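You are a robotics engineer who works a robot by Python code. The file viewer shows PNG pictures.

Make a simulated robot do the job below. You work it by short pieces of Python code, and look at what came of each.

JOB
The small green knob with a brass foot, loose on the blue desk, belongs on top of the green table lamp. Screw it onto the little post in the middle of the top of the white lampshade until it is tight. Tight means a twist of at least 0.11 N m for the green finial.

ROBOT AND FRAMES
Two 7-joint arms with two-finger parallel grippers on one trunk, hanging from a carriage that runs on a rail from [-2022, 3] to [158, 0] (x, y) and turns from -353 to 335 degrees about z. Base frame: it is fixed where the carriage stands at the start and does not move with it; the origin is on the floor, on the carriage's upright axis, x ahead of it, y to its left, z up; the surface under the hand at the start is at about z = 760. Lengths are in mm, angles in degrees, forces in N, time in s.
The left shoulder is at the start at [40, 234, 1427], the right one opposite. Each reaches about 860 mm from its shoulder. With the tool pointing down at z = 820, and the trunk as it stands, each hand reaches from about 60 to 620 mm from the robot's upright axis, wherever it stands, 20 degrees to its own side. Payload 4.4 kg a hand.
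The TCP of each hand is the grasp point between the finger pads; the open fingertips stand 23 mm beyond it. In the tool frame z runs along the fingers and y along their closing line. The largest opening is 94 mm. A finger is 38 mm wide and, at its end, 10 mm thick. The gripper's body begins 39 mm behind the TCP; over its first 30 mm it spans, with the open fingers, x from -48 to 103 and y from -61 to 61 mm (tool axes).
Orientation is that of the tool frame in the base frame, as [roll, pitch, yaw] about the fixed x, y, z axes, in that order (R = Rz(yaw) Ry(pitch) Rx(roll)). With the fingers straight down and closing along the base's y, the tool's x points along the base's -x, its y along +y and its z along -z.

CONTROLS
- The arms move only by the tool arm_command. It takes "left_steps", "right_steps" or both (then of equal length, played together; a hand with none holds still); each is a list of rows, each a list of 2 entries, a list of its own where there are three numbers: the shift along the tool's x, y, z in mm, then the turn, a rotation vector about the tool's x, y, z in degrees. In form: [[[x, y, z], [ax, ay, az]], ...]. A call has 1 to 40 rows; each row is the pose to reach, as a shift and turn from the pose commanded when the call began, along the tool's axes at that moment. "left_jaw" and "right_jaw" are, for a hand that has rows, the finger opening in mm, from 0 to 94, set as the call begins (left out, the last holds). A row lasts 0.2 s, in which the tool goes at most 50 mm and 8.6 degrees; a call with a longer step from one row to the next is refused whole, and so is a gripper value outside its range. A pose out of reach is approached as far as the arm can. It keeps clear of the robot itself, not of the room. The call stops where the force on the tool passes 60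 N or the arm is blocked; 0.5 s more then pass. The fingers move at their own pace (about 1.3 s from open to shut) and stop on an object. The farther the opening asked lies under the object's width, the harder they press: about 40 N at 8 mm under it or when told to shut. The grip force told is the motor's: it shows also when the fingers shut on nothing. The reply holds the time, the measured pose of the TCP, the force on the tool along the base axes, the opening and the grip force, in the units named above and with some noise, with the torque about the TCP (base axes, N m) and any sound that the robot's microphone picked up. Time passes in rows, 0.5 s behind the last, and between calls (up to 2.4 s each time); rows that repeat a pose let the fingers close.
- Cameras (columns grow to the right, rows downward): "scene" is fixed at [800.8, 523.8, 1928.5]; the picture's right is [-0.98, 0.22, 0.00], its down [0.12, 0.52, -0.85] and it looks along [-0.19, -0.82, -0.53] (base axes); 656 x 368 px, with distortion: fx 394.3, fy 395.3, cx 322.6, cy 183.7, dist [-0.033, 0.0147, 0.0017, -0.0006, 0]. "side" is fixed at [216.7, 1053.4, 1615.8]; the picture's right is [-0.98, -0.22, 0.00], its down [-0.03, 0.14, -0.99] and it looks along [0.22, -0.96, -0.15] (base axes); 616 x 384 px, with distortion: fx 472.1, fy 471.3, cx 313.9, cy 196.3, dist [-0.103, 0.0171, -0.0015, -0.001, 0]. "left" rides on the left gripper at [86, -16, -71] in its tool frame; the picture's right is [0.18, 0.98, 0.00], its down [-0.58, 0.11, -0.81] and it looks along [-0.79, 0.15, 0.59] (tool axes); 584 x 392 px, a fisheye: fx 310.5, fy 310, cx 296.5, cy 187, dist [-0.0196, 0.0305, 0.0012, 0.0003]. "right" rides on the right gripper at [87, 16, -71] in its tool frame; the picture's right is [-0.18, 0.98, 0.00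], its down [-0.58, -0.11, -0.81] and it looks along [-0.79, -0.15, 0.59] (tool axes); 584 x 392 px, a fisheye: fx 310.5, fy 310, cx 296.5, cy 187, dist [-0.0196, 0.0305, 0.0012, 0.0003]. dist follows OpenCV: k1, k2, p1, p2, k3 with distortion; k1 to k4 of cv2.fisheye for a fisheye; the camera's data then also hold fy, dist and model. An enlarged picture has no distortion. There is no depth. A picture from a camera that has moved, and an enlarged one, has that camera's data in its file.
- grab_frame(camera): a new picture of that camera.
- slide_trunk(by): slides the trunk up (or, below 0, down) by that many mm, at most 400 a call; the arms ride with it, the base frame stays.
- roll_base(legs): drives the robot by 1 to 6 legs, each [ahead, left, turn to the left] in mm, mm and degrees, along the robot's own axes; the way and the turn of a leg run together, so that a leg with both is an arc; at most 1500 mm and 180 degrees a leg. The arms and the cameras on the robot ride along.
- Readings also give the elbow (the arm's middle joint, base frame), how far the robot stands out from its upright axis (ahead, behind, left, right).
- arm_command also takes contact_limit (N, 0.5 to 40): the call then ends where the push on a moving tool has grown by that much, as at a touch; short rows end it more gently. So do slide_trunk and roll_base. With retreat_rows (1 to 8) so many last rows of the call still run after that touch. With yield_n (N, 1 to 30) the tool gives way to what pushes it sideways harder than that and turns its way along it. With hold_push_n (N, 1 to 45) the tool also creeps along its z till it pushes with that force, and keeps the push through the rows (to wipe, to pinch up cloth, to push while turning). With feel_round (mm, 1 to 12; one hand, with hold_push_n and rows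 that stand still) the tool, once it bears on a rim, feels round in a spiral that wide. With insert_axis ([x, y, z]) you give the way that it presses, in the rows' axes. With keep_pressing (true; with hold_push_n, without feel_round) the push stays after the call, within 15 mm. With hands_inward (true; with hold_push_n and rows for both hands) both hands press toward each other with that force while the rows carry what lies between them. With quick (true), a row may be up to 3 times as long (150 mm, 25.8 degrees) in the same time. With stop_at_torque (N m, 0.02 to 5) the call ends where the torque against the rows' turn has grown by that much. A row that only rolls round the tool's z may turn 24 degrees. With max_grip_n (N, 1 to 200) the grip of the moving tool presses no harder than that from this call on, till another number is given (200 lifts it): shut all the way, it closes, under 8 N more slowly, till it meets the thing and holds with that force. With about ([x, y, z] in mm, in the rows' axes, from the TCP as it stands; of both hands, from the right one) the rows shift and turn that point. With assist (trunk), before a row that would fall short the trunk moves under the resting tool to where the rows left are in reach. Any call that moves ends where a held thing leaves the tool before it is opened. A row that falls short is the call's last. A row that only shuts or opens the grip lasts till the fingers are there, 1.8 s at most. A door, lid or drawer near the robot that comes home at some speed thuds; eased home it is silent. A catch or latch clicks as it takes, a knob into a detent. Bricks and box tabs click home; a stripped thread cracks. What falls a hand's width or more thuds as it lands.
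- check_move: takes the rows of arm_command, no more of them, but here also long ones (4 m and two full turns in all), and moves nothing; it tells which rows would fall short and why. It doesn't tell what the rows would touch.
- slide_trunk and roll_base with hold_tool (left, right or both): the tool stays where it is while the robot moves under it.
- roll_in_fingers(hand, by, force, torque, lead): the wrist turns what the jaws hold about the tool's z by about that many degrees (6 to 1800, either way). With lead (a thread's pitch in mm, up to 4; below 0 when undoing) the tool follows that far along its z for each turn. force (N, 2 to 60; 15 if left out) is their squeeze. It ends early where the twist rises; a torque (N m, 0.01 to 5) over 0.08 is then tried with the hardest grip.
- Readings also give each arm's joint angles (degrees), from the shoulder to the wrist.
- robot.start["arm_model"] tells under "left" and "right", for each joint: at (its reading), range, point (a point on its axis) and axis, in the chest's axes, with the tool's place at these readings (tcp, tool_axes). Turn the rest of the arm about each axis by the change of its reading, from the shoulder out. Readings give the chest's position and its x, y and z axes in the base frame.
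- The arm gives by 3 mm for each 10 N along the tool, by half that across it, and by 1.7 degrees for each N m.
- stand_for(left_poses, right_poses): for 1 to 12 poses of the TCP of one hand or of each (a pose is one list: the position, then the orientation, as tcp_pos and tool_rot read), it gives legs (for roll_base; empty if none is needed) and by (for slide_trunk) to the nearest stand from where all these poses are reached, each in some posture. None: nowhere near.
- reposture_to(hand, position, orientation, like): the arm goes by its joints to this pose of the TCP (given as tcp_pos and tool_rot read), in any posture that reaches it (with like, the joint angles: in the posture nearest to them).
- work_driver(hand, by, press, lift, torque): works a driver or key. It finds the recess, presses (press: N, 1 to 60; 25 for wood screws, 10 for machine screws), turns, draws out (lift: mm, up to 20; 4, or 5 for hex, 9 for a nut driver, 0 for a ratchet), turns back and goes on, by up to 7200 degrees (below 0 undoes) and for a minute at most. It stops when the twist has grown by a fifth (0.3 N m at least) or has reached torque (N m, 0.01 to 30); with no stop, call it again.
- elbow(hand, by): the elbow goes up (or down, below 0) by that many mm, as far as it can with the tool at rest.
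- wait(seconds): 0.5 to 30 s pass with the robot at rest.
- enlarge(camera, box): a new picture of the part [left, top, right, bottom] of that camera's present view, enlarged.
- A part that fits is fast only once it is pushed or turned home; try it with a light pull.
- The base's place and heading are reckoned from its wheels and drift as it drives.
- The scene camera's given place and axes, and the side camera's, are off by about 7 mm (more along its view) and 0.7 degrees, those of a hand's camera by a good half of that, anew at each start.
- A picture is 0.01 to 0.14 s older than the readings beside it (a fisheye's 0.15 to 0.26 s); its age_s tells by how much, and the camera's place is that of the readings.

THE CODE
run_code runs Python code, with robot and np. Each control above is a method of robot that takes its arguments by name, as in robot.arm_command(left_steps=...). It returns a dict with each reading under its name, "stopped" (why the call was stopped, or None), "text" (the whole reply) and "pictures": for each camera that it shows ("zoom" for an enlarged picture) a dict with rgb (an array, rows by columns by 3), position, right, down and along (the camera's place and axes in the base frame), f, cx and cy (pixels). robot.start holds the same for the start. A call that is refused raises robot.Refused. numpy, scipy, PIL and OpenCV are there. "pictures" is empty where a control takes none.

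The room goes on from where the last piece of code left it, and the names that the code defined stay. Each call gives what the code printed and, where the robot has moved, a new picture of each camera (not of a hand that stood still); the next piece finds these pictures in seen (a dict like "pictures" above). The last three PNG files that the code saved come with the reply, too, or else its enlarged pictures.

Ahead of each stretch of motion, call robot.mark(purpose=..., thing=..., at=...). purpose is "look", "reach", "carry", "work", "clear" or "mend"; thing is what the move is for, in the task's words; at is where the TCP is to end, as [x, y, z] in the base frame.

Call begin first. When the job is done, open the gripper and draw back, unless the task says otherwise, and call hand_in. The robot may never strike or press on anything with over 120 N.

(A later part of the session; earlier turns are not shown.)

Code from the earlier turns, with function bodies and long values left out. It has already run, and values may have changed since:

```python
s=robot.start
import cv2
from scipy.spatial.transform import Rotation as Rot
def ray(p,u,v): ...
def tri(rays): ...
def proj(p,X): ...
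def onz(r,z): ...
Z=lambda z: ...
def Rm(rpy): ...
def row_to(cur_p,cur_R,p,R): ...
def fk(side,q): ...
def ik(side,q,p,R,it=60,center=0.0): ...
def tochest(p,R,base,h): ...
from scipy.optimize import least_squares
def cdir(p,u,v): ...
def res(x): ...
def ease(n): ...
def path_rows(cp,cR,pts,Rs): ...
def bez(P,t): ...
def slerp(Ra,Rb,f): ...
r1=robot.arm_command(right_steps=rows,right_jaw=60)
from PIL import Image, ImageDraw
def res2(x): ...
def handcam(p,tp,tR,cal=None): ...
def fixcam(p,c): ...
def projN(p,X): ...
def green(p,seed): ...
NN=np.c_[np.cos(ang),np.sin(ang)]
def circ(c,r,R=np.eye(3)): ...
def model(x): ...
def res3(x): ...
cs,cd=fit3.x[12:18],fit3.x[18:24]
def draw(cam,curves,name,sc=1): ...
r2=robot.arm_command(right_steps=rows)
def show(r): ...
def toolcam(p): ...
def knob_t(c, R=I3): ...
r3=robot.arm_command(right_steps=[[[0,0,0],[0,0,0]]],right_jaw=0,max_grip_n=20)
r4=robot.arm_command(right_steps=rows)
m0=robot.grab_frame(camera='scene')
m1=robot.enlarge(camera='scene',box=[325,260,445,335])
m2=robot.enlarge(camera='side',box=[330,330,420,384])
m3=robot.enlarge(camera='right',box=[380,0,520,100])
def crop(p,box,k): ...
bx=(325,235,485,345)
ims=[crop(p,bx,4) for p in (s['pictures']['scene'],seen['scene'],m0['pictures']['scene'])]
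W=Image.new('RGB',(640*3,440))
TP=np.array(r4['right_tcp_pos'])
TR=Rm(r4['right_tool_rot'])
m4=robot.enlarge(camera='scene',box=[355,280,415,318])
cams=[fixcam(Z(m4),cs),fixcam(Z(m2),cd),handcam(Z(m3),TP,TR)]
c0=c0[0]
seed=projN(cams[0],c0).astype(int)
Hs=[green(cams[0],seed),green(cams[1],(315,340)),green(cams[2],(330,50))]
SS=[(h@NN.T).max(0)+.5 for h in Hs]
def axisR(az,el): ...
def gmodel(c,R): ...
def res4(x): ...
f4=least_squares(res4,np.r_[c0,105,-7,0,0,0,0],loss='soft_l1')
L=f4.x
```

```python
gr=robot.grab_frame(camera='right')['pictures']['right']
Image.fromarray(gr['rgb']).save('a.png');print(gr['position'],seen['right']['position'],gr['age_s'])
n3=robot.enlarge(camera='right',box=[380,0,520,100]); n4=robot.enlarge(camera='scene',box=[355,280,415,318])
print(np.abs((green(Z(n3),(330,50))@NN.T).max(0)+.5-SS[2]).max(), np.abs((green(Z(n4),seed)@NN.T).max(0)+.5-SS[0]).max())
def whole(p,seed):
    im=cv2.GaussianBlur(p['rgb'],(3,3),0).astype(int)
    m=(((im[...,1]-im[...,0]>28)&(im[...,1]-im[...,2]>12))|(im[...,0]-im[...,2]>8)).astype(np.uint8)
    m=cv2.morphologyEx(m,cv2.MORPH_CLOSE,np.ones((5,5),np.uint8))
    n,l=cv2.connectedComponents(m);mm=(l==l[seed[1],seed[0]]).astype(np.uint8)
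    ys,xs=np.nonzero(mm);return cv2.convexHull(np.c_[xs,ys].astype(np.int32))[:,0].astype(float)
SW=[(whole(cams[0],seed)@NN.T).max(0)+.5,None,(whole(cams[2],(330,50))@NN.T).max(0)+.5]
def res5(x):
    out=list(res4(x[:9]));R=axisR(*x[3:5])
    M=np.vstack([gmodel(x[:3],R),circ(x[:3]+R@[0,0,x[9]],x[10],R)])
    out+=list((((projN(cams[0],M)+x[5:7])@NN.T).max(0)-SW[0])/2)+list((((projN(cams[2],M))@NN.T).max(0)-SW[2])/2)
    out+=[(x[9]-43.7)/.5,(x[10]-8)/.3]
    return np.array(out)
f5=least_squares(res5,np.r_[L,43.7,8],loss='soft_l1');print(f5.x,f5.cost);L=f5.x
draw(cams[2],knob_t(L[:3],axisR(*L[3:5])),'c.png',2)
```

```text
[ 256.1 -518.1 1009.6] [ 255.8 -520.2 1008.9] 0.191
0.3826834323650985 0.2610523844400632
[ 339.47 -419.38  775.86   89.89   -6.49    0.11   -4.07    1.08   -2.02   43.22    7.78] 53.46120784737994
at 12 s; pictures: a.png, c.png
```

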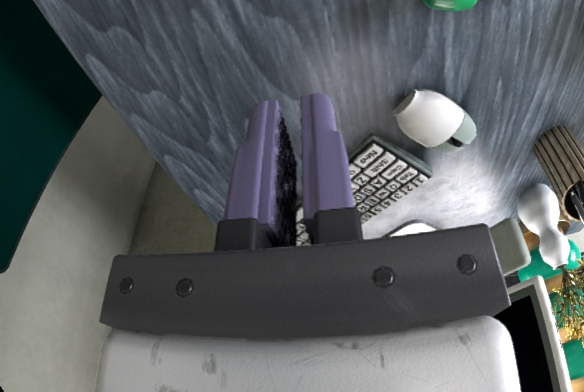

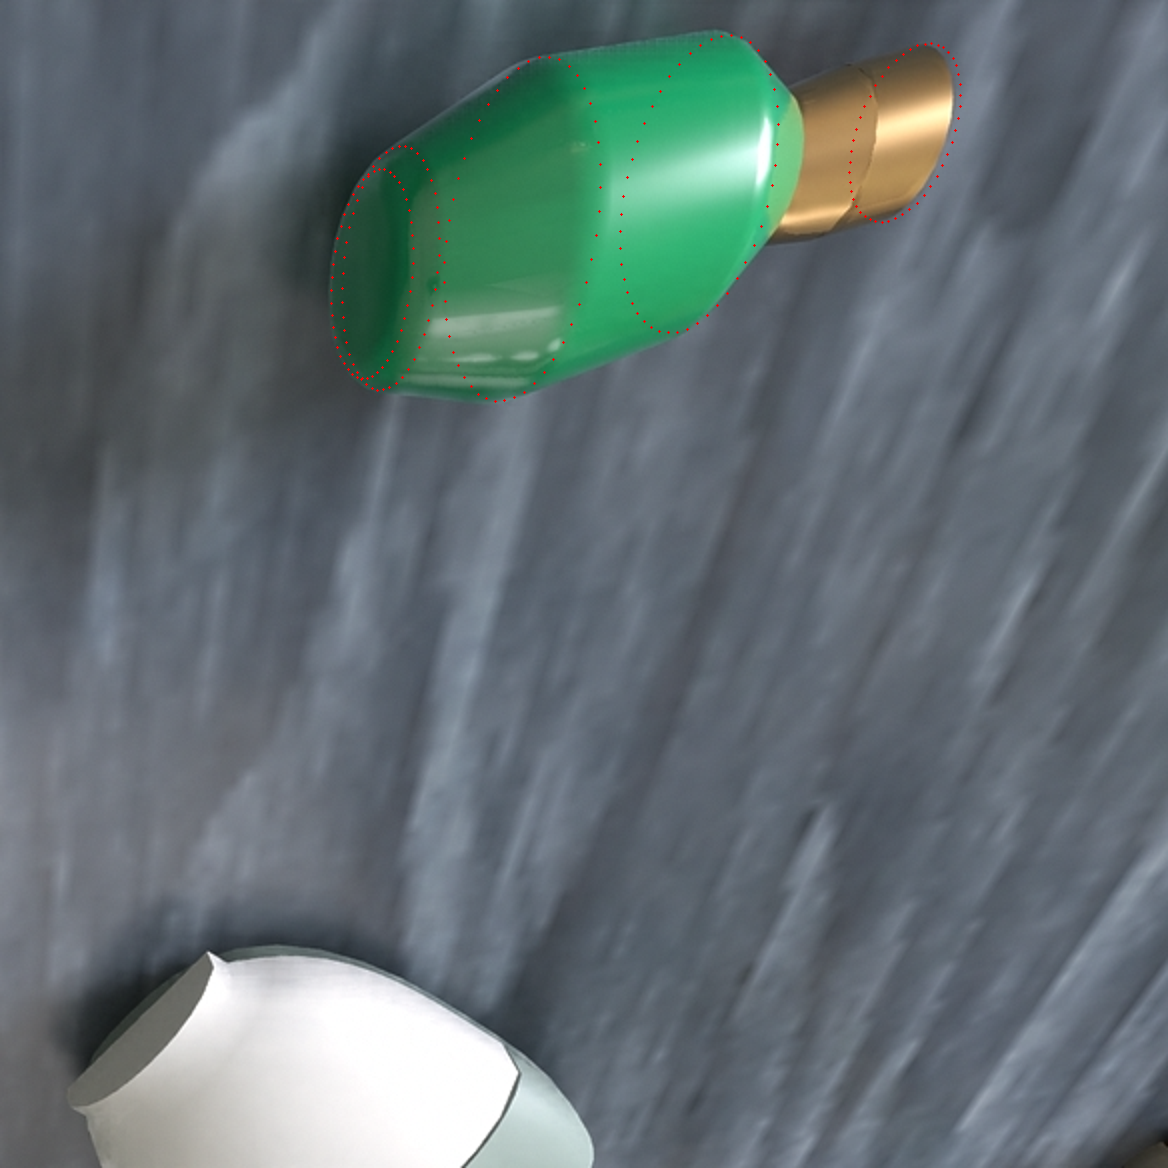

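```python
def fkw(r):
    p,R,_,_=fk('right',r['right_joint angles']);C=np.array(r['chest axes']).T
    return C@p+r['chest position'],C@R
for r in (s,r1,r2,r3,r4): print(np.array(r['right_tcp_pos']),fkw(r)[0]-r['right_tcp_pos'])
cp=np.array([342.8,-535.3,937.2]);cR=Rm([-179.95,0.05,179.9])
Rx=lambda a:Rot.from_euler('x',a,degrees=True).as_matrix()
RV=Rm([180,0,-90.1])
AL=25
RG=Rx(AL)@RV;print(RG.T)
ridge=np.array([339.5,-419.6,776.0])
# ridge in the tool frame
zt=12.0;xt=((791.3-776.0)-zt*np.cos(np.radians(AL)))/np.sin(np.radians(AL));kt=np.array([xt,0,zt]);print(kt)
PG=ridge-RG@kt;print(PG,'corner',PG+RG@[19,0,23],'cam corner',PG+RG@[103,0,-39])
n=20;ts=ease(n)
pts_=[bez([cp,[341,-470,930],PG+[0,-10,70],PG],t) for t in ts]
fr=np.r_[ease(n-2),1,1]
Rs=[slerp(cR,RG,f) for f in fr]
rows=path_rows(cp,cR,pts_,Rs)
def steps(cp,cR,pts,Rs):
    P=[cp]+list(pts);Q=[cR]+list(Rs)
    return np.linalg.norm(np.diff(P,axis=0),axis=1).max(),max(np.degrees(Rot.from_matrix(a.T@b).magnitude()) for a,b in zip(Q[:-1],Q[1:]))
print(steps(cp,cR,pts_,Rs))
RS=Rx(-83.3)@RG;PS=np.array([339.5,-530,803.4])-RS@kt;print(PS,PS+RS@[-48,0,-39],PS+RS@[-19,0,23])
print(robot.check_move(right_steps=rows+path_rows(cp,cR,[PG+[0,0,30],PS,[339.5,-530,801]],[RG,RS,RV]))['text'])
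q=r4['right_joint angles']
for p,R in list(zip(pts_,Rs))[3::4]+[(PG+(PS-PG)*f,slerp(RG,RS,f)) for f in (.25,.5,.75,1)]:
    q,e,pp=ik('right',q,*tochest(p,R,(0,0,0),1426),center=0.01);print(q,round(e,1),pp[3]+[0,0,1426],pp[5]+[0,0,1426])
```

```text
[ 348.7 -371.2 1688.7] [-1.6   0.6  -0.45]
[ 342.5 -556.7  872.7] [-1.09 -0.03 -1.67]
[ 337.  -540.   801.1] [ 0.49 -0.12 -0.71]
[ 337.8 -540.4  800.8] [-0.61 -0.48 -0.5 ]
[ 343.1 -535.3  936.3] [-0.32  0.5  -0.6 ]
[[-0.   -0.91 -0.42]
 [-1.    0.    0.  ]
 [-0.    0.42 -0.91]]
[10.47  0.   12.  ]
[ 339.52 -415.18  791.3 ] corner [ 339.49 -422.68  762.43] cam corner [ 339.34 -525.02  783.12]
(np.float64(15.302187127646024), np.float64(7.691977091046124))
[ 339.52 -514.29  800.8 ] [ 339.6  -455.88  780.45] [ 339.55 -523.87  772.55]
every row is in reach
[  6.79  71.2  -44.64  92.67  67.49 -52.89   6.69] 0.0 [  78.9  -581.86 1288.15] [ 335.87 -523.11 1094.73]
[  8.13  68.85 -49.3   92.24  72.17 -45.41 -21.04] 0.0 [  82.49 -575.14 1273.24] [ 326.74 -503.09 1068.19]
[ 11.42  62.23 -54.96  83.7   84.16 -41.65 -61.82] 0.0 [  96.72 -553.84 1236.3 ] [ 328.87 -490.78 1014.89]
[ 12.43  53.58 -54.55  70.92  92.71 -45.21 -95.1 ] 0.0 [ 110.05 -520.62 1192.73] [ 337.74 -486.13  960.64]
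[  12.66   49.76  -53.7    65.03   93.77  -46.29 -102.45] 0.0 [ 115.36 -503.99 1175.22] [ 339.55 -483.68  938.11]
[ 20.67  54.05 -70.07  73.56  64.29 -42.02 -68.27] 0.0 [ 136.07 -520.32 1201.8 ] [ 339.55 -451.76  955.24]
[ 23.29  52.53 -75.09  76.05  37.98 -54.5  -45.51] 0.0 [ 147.05 -513.24 1197.89] [ 339.55 -418.31  951.26]
[ 24.95  48.1  -79.4   72.34  22.09 -69.79 -34.92] 0.0 [ 160.45 -492.61 1180.92] [ 339.54 -390.94  926.98]
[ 25.76  41.36 -83.36  61.63  11.   -82.66 -30.02] 0.0 [ 174.43 -458.51 1155.91] [ 339.54 -376.45  885.91]
at 12 s; pictures: scene, right, side
```

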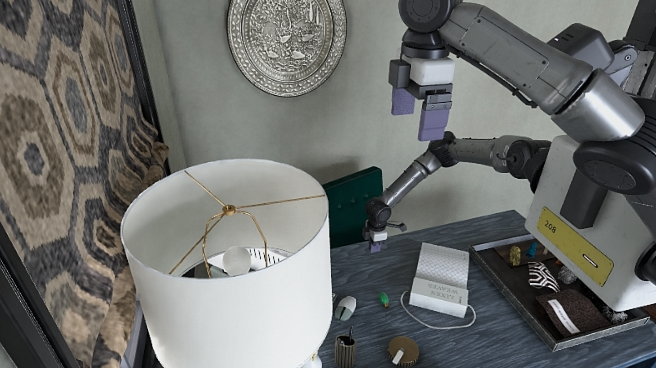

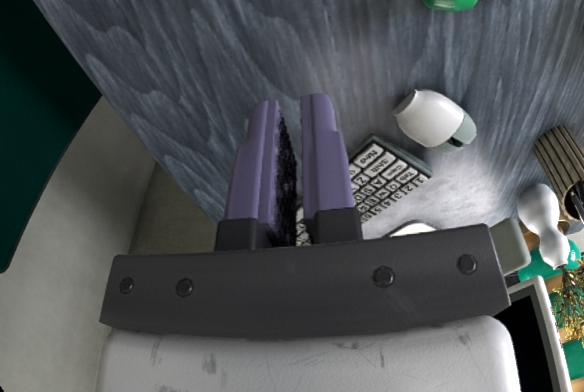

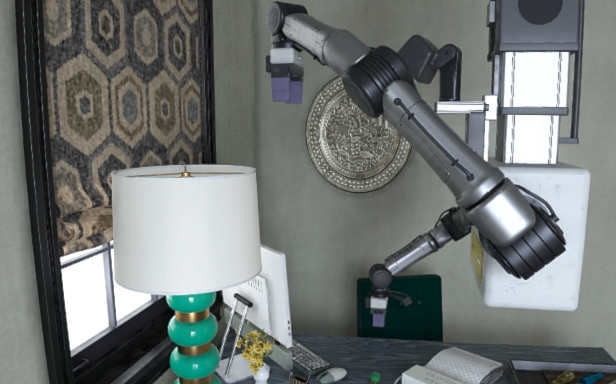

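```python
robot.mark(purpose='mend',thing='small green knob with a brass foot',at=PG.tolist())
r6=robot.arm_command(right_steps=rows,right_jaw=54,max_grip_n=200)
show(r6);print(fkw(r6)[0])
h5=robot.enlarge(camera='right',box=[205,50,405,240])
Rk=RG.T@axisR(89.9,-6.7)
draw(toolcam(Z(h5)),knob_t(kt,Rk),'a.png',2)
h6=robot.enlarge(camera='scene',box=[345,268,425,318]);Image.fromarray(Z(h6)['rgb']).save('b.png')
```

```text
t: 16.7
right_tcp_pos: [340.5, -414.2, 789.9]
right_tool_rot: [179.9, 24.8, -90.1]
right_ft_force: [-0.3, -1.2, 0.1]
right_ft_torque: [0.02, 0.02, -0.01]
right_finger_gap: 54.0
right_finger_force: 0.2
right_joint angles: [10.8, 48.3, -49.4, 64.6, 90.6, -48.1, -102.2]
right_elbow: [112.3, -499.4, 1168.6]
right joints allow a turn about the tool's z of: [270.0, -70.0]
trunk travel left (down, up): [-564.0, 206.0]
robot x, y, heading: [-2.0, -1.6, 0.3]
stands out: [573.0, 94.0, 296.0, 578.0]
chest position: [-0.5, 0.3, 1425.9]
chest axes: [[1.0, 0.0, 0.0], [0.0, 1.0, -0.0001], [0.0, 0.0001, 1.0]]
stopped: None
[ 339.54 -413.47  788.87]
at 17 s; pictures: scene, right, side, a.png, b.png
```

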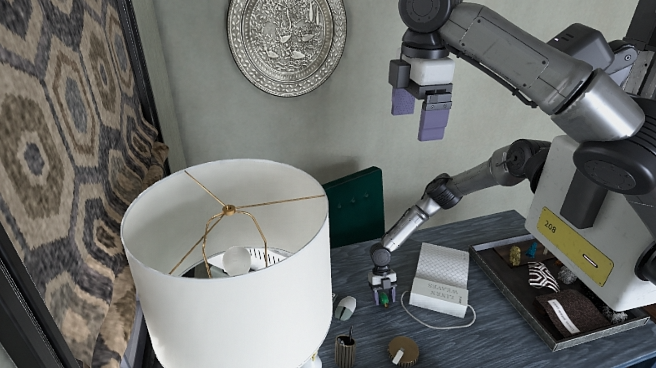

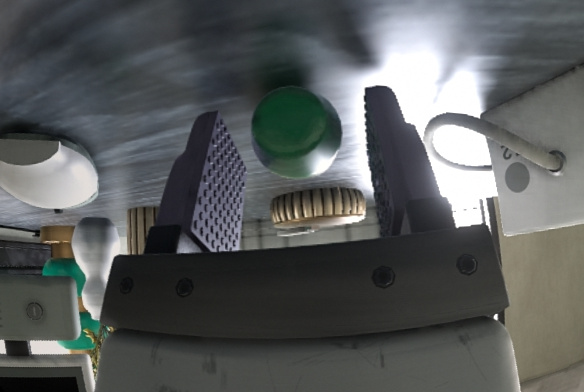

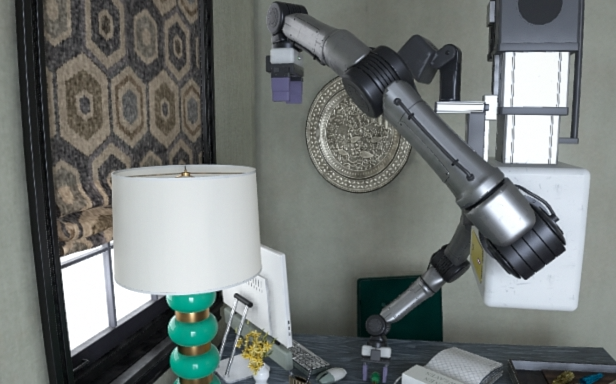

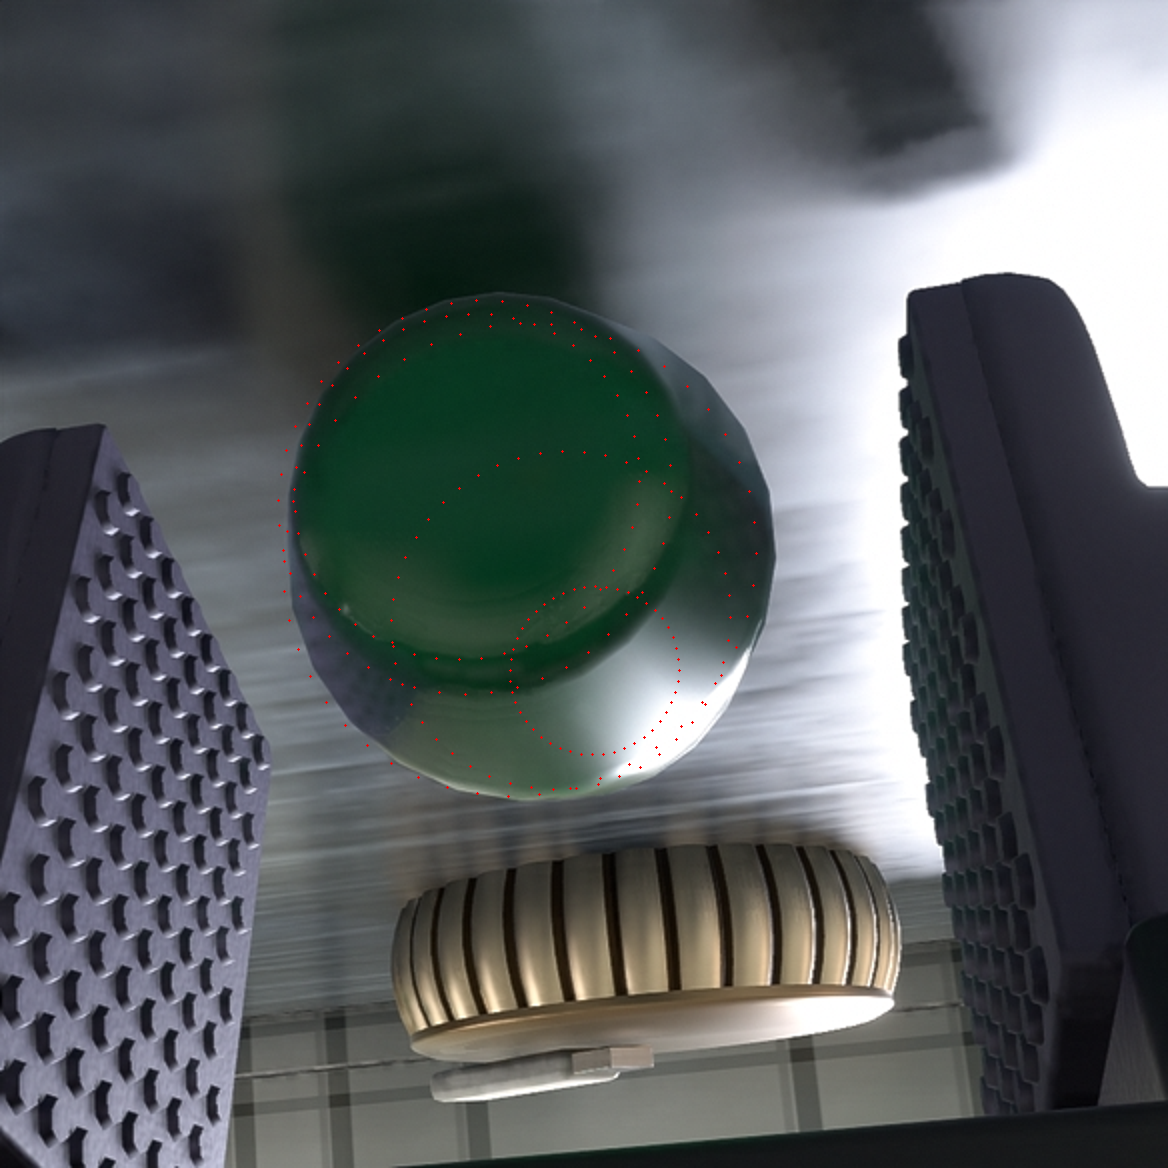

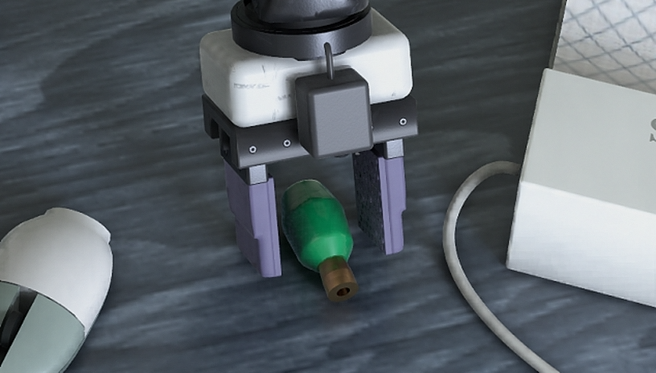

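```python
robot.mark(purpose='mend',thing='small green knob with a brass foot',at=(PG+[0,0,4]).tolist())
Z0=[[0,0,0],[0,0,0]]
r7=robot.arm_command(right_steps=[Z0],right_jaw=27)
def brief(r): print({k.replace('right_',''):r[k] for k in r if k in ('t','stopped','right_tcp_pos','right_tool_rot','right_ft_force','right_mean force','right_ft_torque','right_finger_gap','right_finger_force') or 'sound' in k})
brief(r7)
A1=robot.enlarge(camera='right',box=[225,60,375,205]);B1=robot.enlarge(camera='scene',box=[360,280,410,315])
r8=robot.arm_command(right_steps=[[list(map(float,RG.T@[0,0,h])),[0,0,0]] for h in (1.5,3,4)])
brief(r8)
A2=robot.enlarge(camera='right',box=[225,60,375,205]);B2=robot.enlarge(camera='scene',box=[360,280,410,315])
def side_by(zs,name): Image.fromarray(np.hstack([Z(z)['rgb'] for z in zs])).save(name)
side_by([A1,A2],'a.png');side_by([B1,B2],'b.png')
```

```text
{'stopped': None, 't': 18.1, 'tcp_pos': [339.4, -414.7, 791.8], 'tool_rot': [179.9, 24.8, -90.1], 'ft_force': [0.0, 0.7, 0.5], 'mean force': [-0.18, -0.13, 0.01], 'ft_torque': [0.01, 0.01, 0.02], 'finger_gap': 31.2, 'finger_force': 19.3}
{'stopped': None, 't': 19.1, 'tcp_pos': [339.9, -414.9, 794.0], 'tool_rot': [179.9, 24.8, -90.1], 'ft_force': [-0.3, 0.0, -0.2], 'ft_torque': [-0.01, 0.02, -0.03], 'finger_gap': 31.2, 'finger_force': 20.1}
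at 19 s; pictures: scene, right, side, a.png, b.png
```

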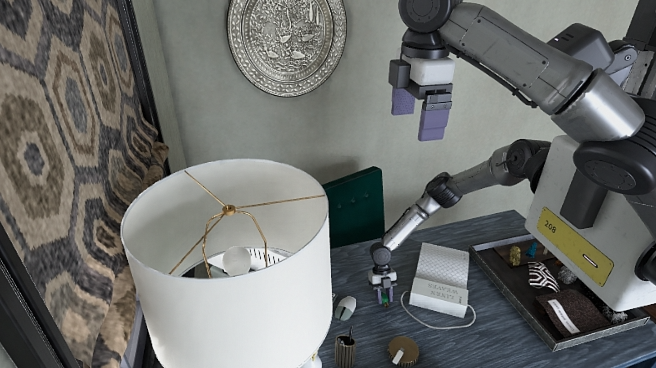

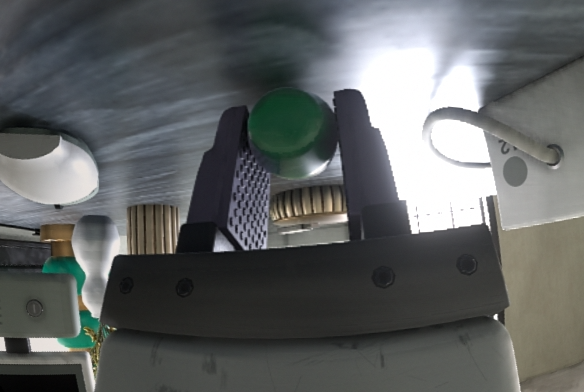

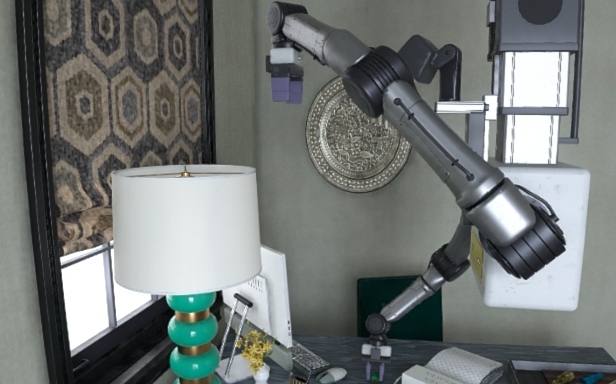

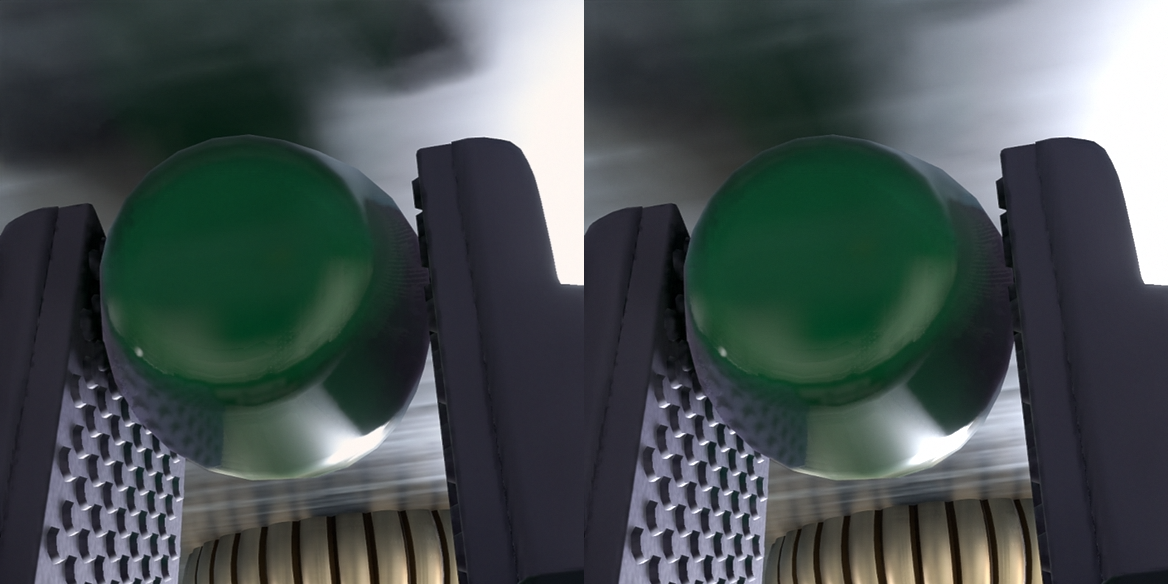

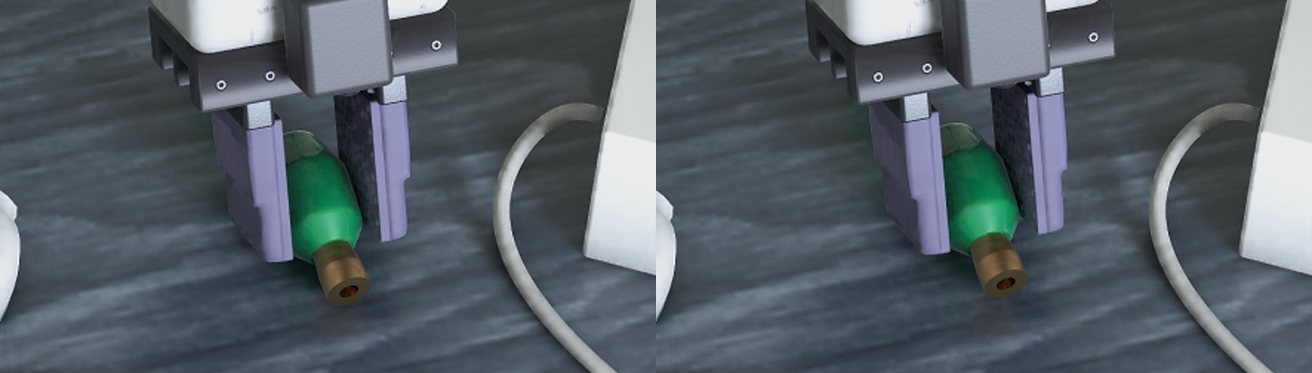

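```python
cp=PG+[0,0,4];cR=RG
k0=cp+RG@kt;k1=np.array([339.5,-500,803.4+3.5])
n=18;ts=ease(n);pts_=[];Rs=[]
for t in ts:
    th=np.radians(6.7+83.2*t)
    low=max(43.4*np.sin(th)+8*np.cos(th),20.3*np.sin(th)+13.7*np.cos(th))
    k=k0+(k1-k0)*t;k[2]=bez([[k0[2]],[k0[2]+22],[k1[2]+12],[k1[2]]],t)[0]
    R=Rx(-83.2*t)@RG;p=k-R@kt;pts_.append(p);Rs.append(R)
    print(round(k[2]-low-760,1),round(min((p+R@[sx,0,23])[2] for sx in (19,-19))-760,1),end=' | ')
print(steps(cp,cR,pts_,Rs))
robot.mark(purpose='mend',thing='small green knob with a brass foot',at=pts_[-1].tolist())
r9=robot.arm_command(right_steps=path_rows(cp,cR,pts_,Rs));brief(r9);print(fkw(r9)[0],pts_[-1],r9['right_joint angles'])
cp=pts_[-1];cR=Rs[-1]
A3=robot.enlarge(camera='right',box=[225,60,375,205]);B3=robot.enlarge(camera='scene',box=[345,255,425,305])
side_by([A2,A3],'a.png');side_by([B3],'b.png')
```

```text
4.4 7.1 | 5.4 8.8 | 6.9 11.6 | 7.6 15.3 | 7.8 19.5 | 8.1 24.2 | 8.3 27.0 | 8.4 27.3 | 8.5 27.2 | 8.4 26.7 | 8.0 25.8 | 7.5 24.4 | 6.8 22.7 | 6.0 20.9 | 5.1 19.1 | 4.3 17.5 | 3.7 16.5 | 3.5 16.1 | (np.float64(5.808464316902607), np.float64(6.904801097393698))
{'stopped': None, 't': 23.2, 'tcp_pos': [340.1, -485.1, 805.1], 'tool_rot': [-179.9, -58.0, -90.3], 'ft_force': [0.3, -0.1, -1.0], 'ft_torque': [0.02, -0.01, -0.01], 'finger_gap': 31.2, 'finger_force': 19.5}
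[ 340.73 -483.61  803.68] [ 339.52 -484.28  804.33] [19.7, 39.1, -70.9, 64.9, 3.4, -87.5, -34.8]
at 23 s; pictures: scene, right, side, a.png, b.png
```

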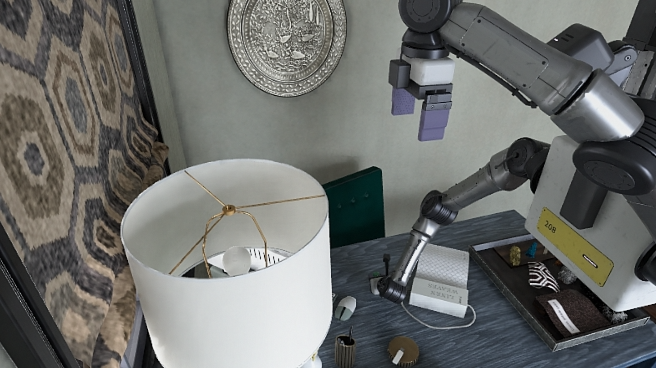

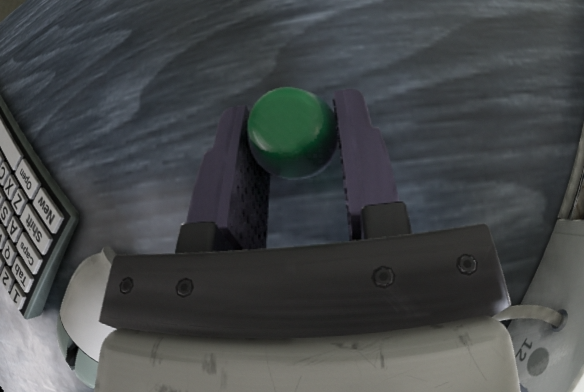

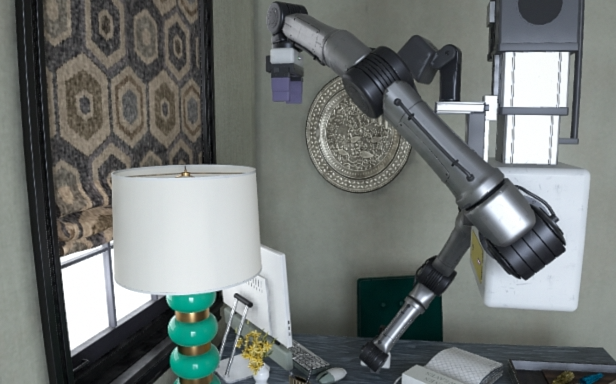

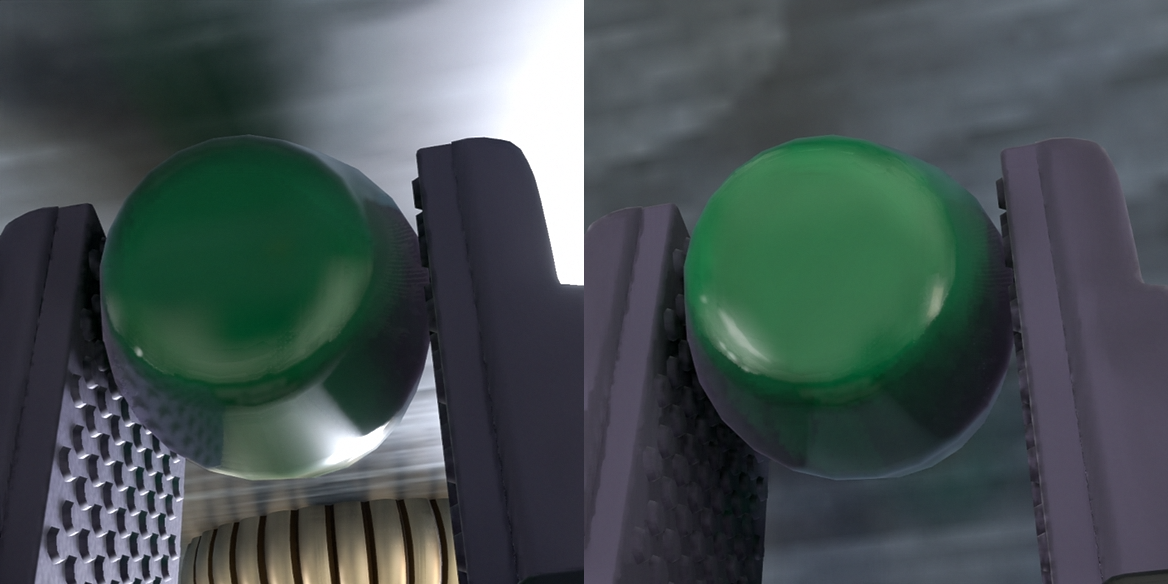

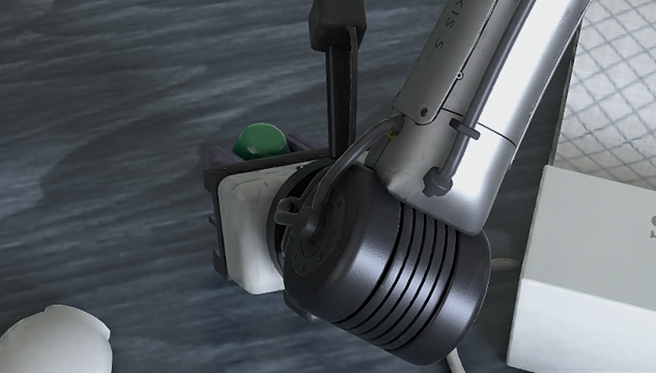

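```python
robot.mark(purpose='mend',thing='small green knob with a brass foot',at=(cp-[0,0,4]).tolist())
r10=robot.arm_command(right_steps=[[list(map(float,cR.T@[0,0,-h])),[0,0,0]] for h in (1,2,2.6,3.1,3.5,3.9,4.3,4.7,5.1,5.5,5.9)],contact_limit=2.0)
show(r10);print(fkw(r10)[0])
A4=robot.enlarge(camera='right',box=[225,60,375,205]);side_by([A3,A4],'a.png')
```

```text
t: 25.0
right_tcp_pos: [339.8, -484.3, 801.1]
right_tool_rot: [-179.9, -58.0, -90.3]
right_ft_force: [-0.7, 0.0, -0.5]
right_ft_torque: [0.02, 0.01, 0.02]
right_finger_gap: 31.2
right_finger_force: 20.3
right_joint angles: [19.7, 38.6, -70.9, 63.8, 3.2, -86.9, -34.7]
right_elbow: [155.4, -445.0, 1138.2]
right joints allow a turn about the tool's z of: [240.0, -160.0]
trunk travel left (down, up): [-563.0, 207.0]
robot x, y, heading: [-2.0, -1.6, 0.3]
stands out: [573.0, 94.0, 296.0, 521.0]
chest position: [0.5, -0.0, 1425.8]
chest axes: [[1.0, 0.0, 0.0], [0.0, 1.0, 0.0], [0.0, 0.0, 1.0]]
stopped in row 7 (right hand): the force on the tool changed by as much as was asked; the commanded pose now lies on the row's line, as far along as the tool got
stopped: stopped in row 7 (right hand): the force on the tool changed by as much as was asked; the commanded pose now lies on the row's line, as far along as the tool got
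[ 340.89 -483.99  800.35]
at 25 s; pictures: scene, right, side, a.png
```

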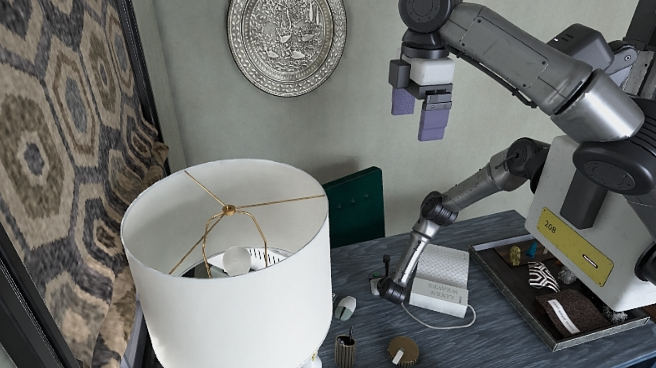

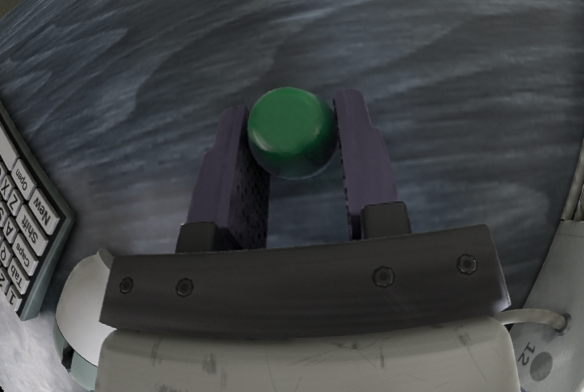

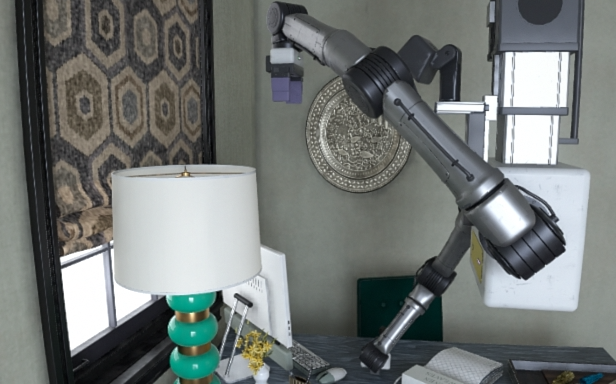

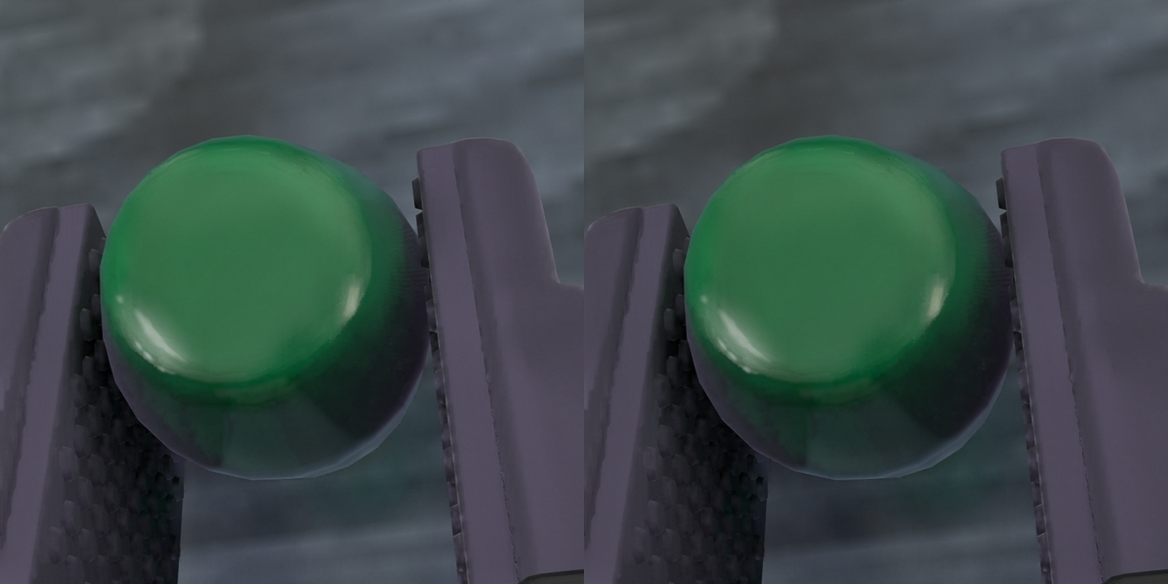

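```python
cp=cp-[0,0,3.3]
robot.mark(purpose='mend',thing='small green knob with a brass foot',at=cp.tolist())
r11=robot.arm_command(right_steps=[Z0],right_jaw=50);brief(r11)
A5=robot.enlarge(camera='right',box=[225,60,375,205]);side_by([A4,A5],'a.png')
```

```text
{'stopped': None, 't': 25.8, 'tcp_pos': [339.8, -484.3, 801.1], 'tool_rot': [-179.9, -58.0, -90.3], 'ft_force': [-0.2, -0.3, -0.5], 'mean force': [-0.09, -0.39, 0.12], 'ft_torque': [-0.03, 0.01, 0.02], 'finger_gap': 49.8, 'finger_force': 0.1}
at 26 s; pictures: scene, right, side, a.png
```

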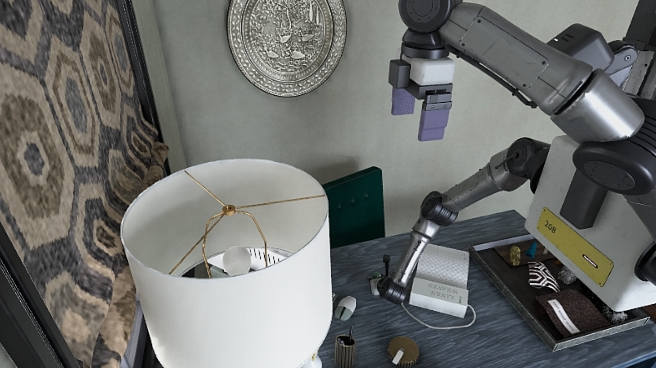

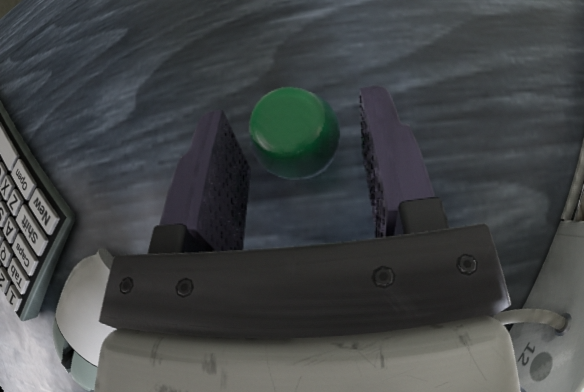

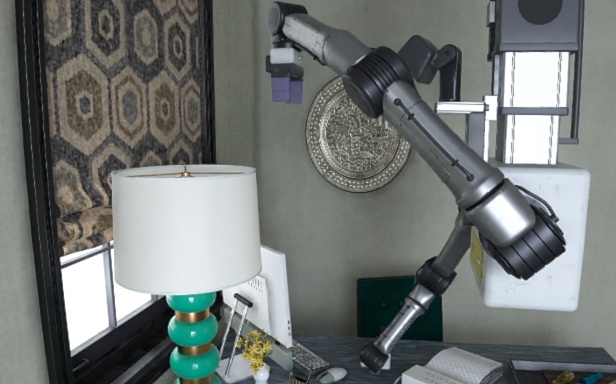

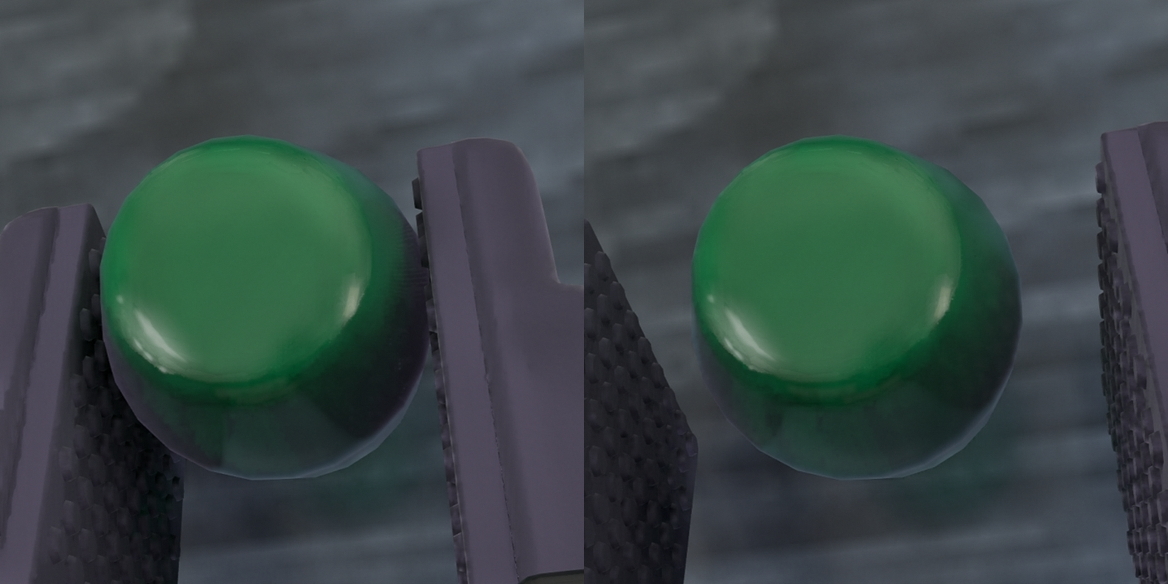

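```python
kn=cp+cR@(kt+[0.2,0.7,0.3]);tgt=kn-[0,0,3];print(kn)
ts=ease(13)
pts_=[cp+(tgt-cp)*t for t in ts];Rs=[slerp(cR,RV,t) for t in ts];print(steps(cp,cR,pts_,Rs))
robot.mark(purpose='mend',thing='small green knob with a brass foot',at=tgt.tolist())
r12=robot.arm_command(right_steps=path_rows(cp,cR,pts_,Rs));brief(r12);print(fkw(r12)[0],r12['right_joint angles'])
cp=tgt;cR=RV
h7=robot.enlarge(camera='right',box=[195,60,425,270])
draw(toolcam(Z(h7)),knob_t([0,0,-3]),'a.png',2)
B4=robot.enlarge(camera='scene',box=[350,258,406,294]);C4=robot.enlarge(camera='side',box=[350,340,406,376])
Image.fromarray(Z(B4)['rgb']).resize((1312,746),Image.BICUBIC).save('b.png');Image.fromarray(Z(C4)['rgb']).resize((1232,770),Image.BICUBIC).save('c.png')
```

```text
[ 338.8  -500.36  803.61]
(np.float64(1.8536167284511487), np.float64(6.702139280837516))
{'stopped': None, 't': 28.8, 'tcp_pos': [340.1, -500.9, 800.6], 'tool_rot': [-179.9, 0.0, -90.2], 'ft_force': [-0.5, -0.1, 0.1], 'ft_torque': [0.01, -0.02, 0.02], 'finger_gap': 49.8, 'finger_force': 0.0}
[ 340.58 -501.16  799.83] [14.6, 54.7, -57.8, 69.0, 62.1, -45.4, -76.3]
at 29 s; pictures: scene, right, side, a.png, b.png, c.png
```

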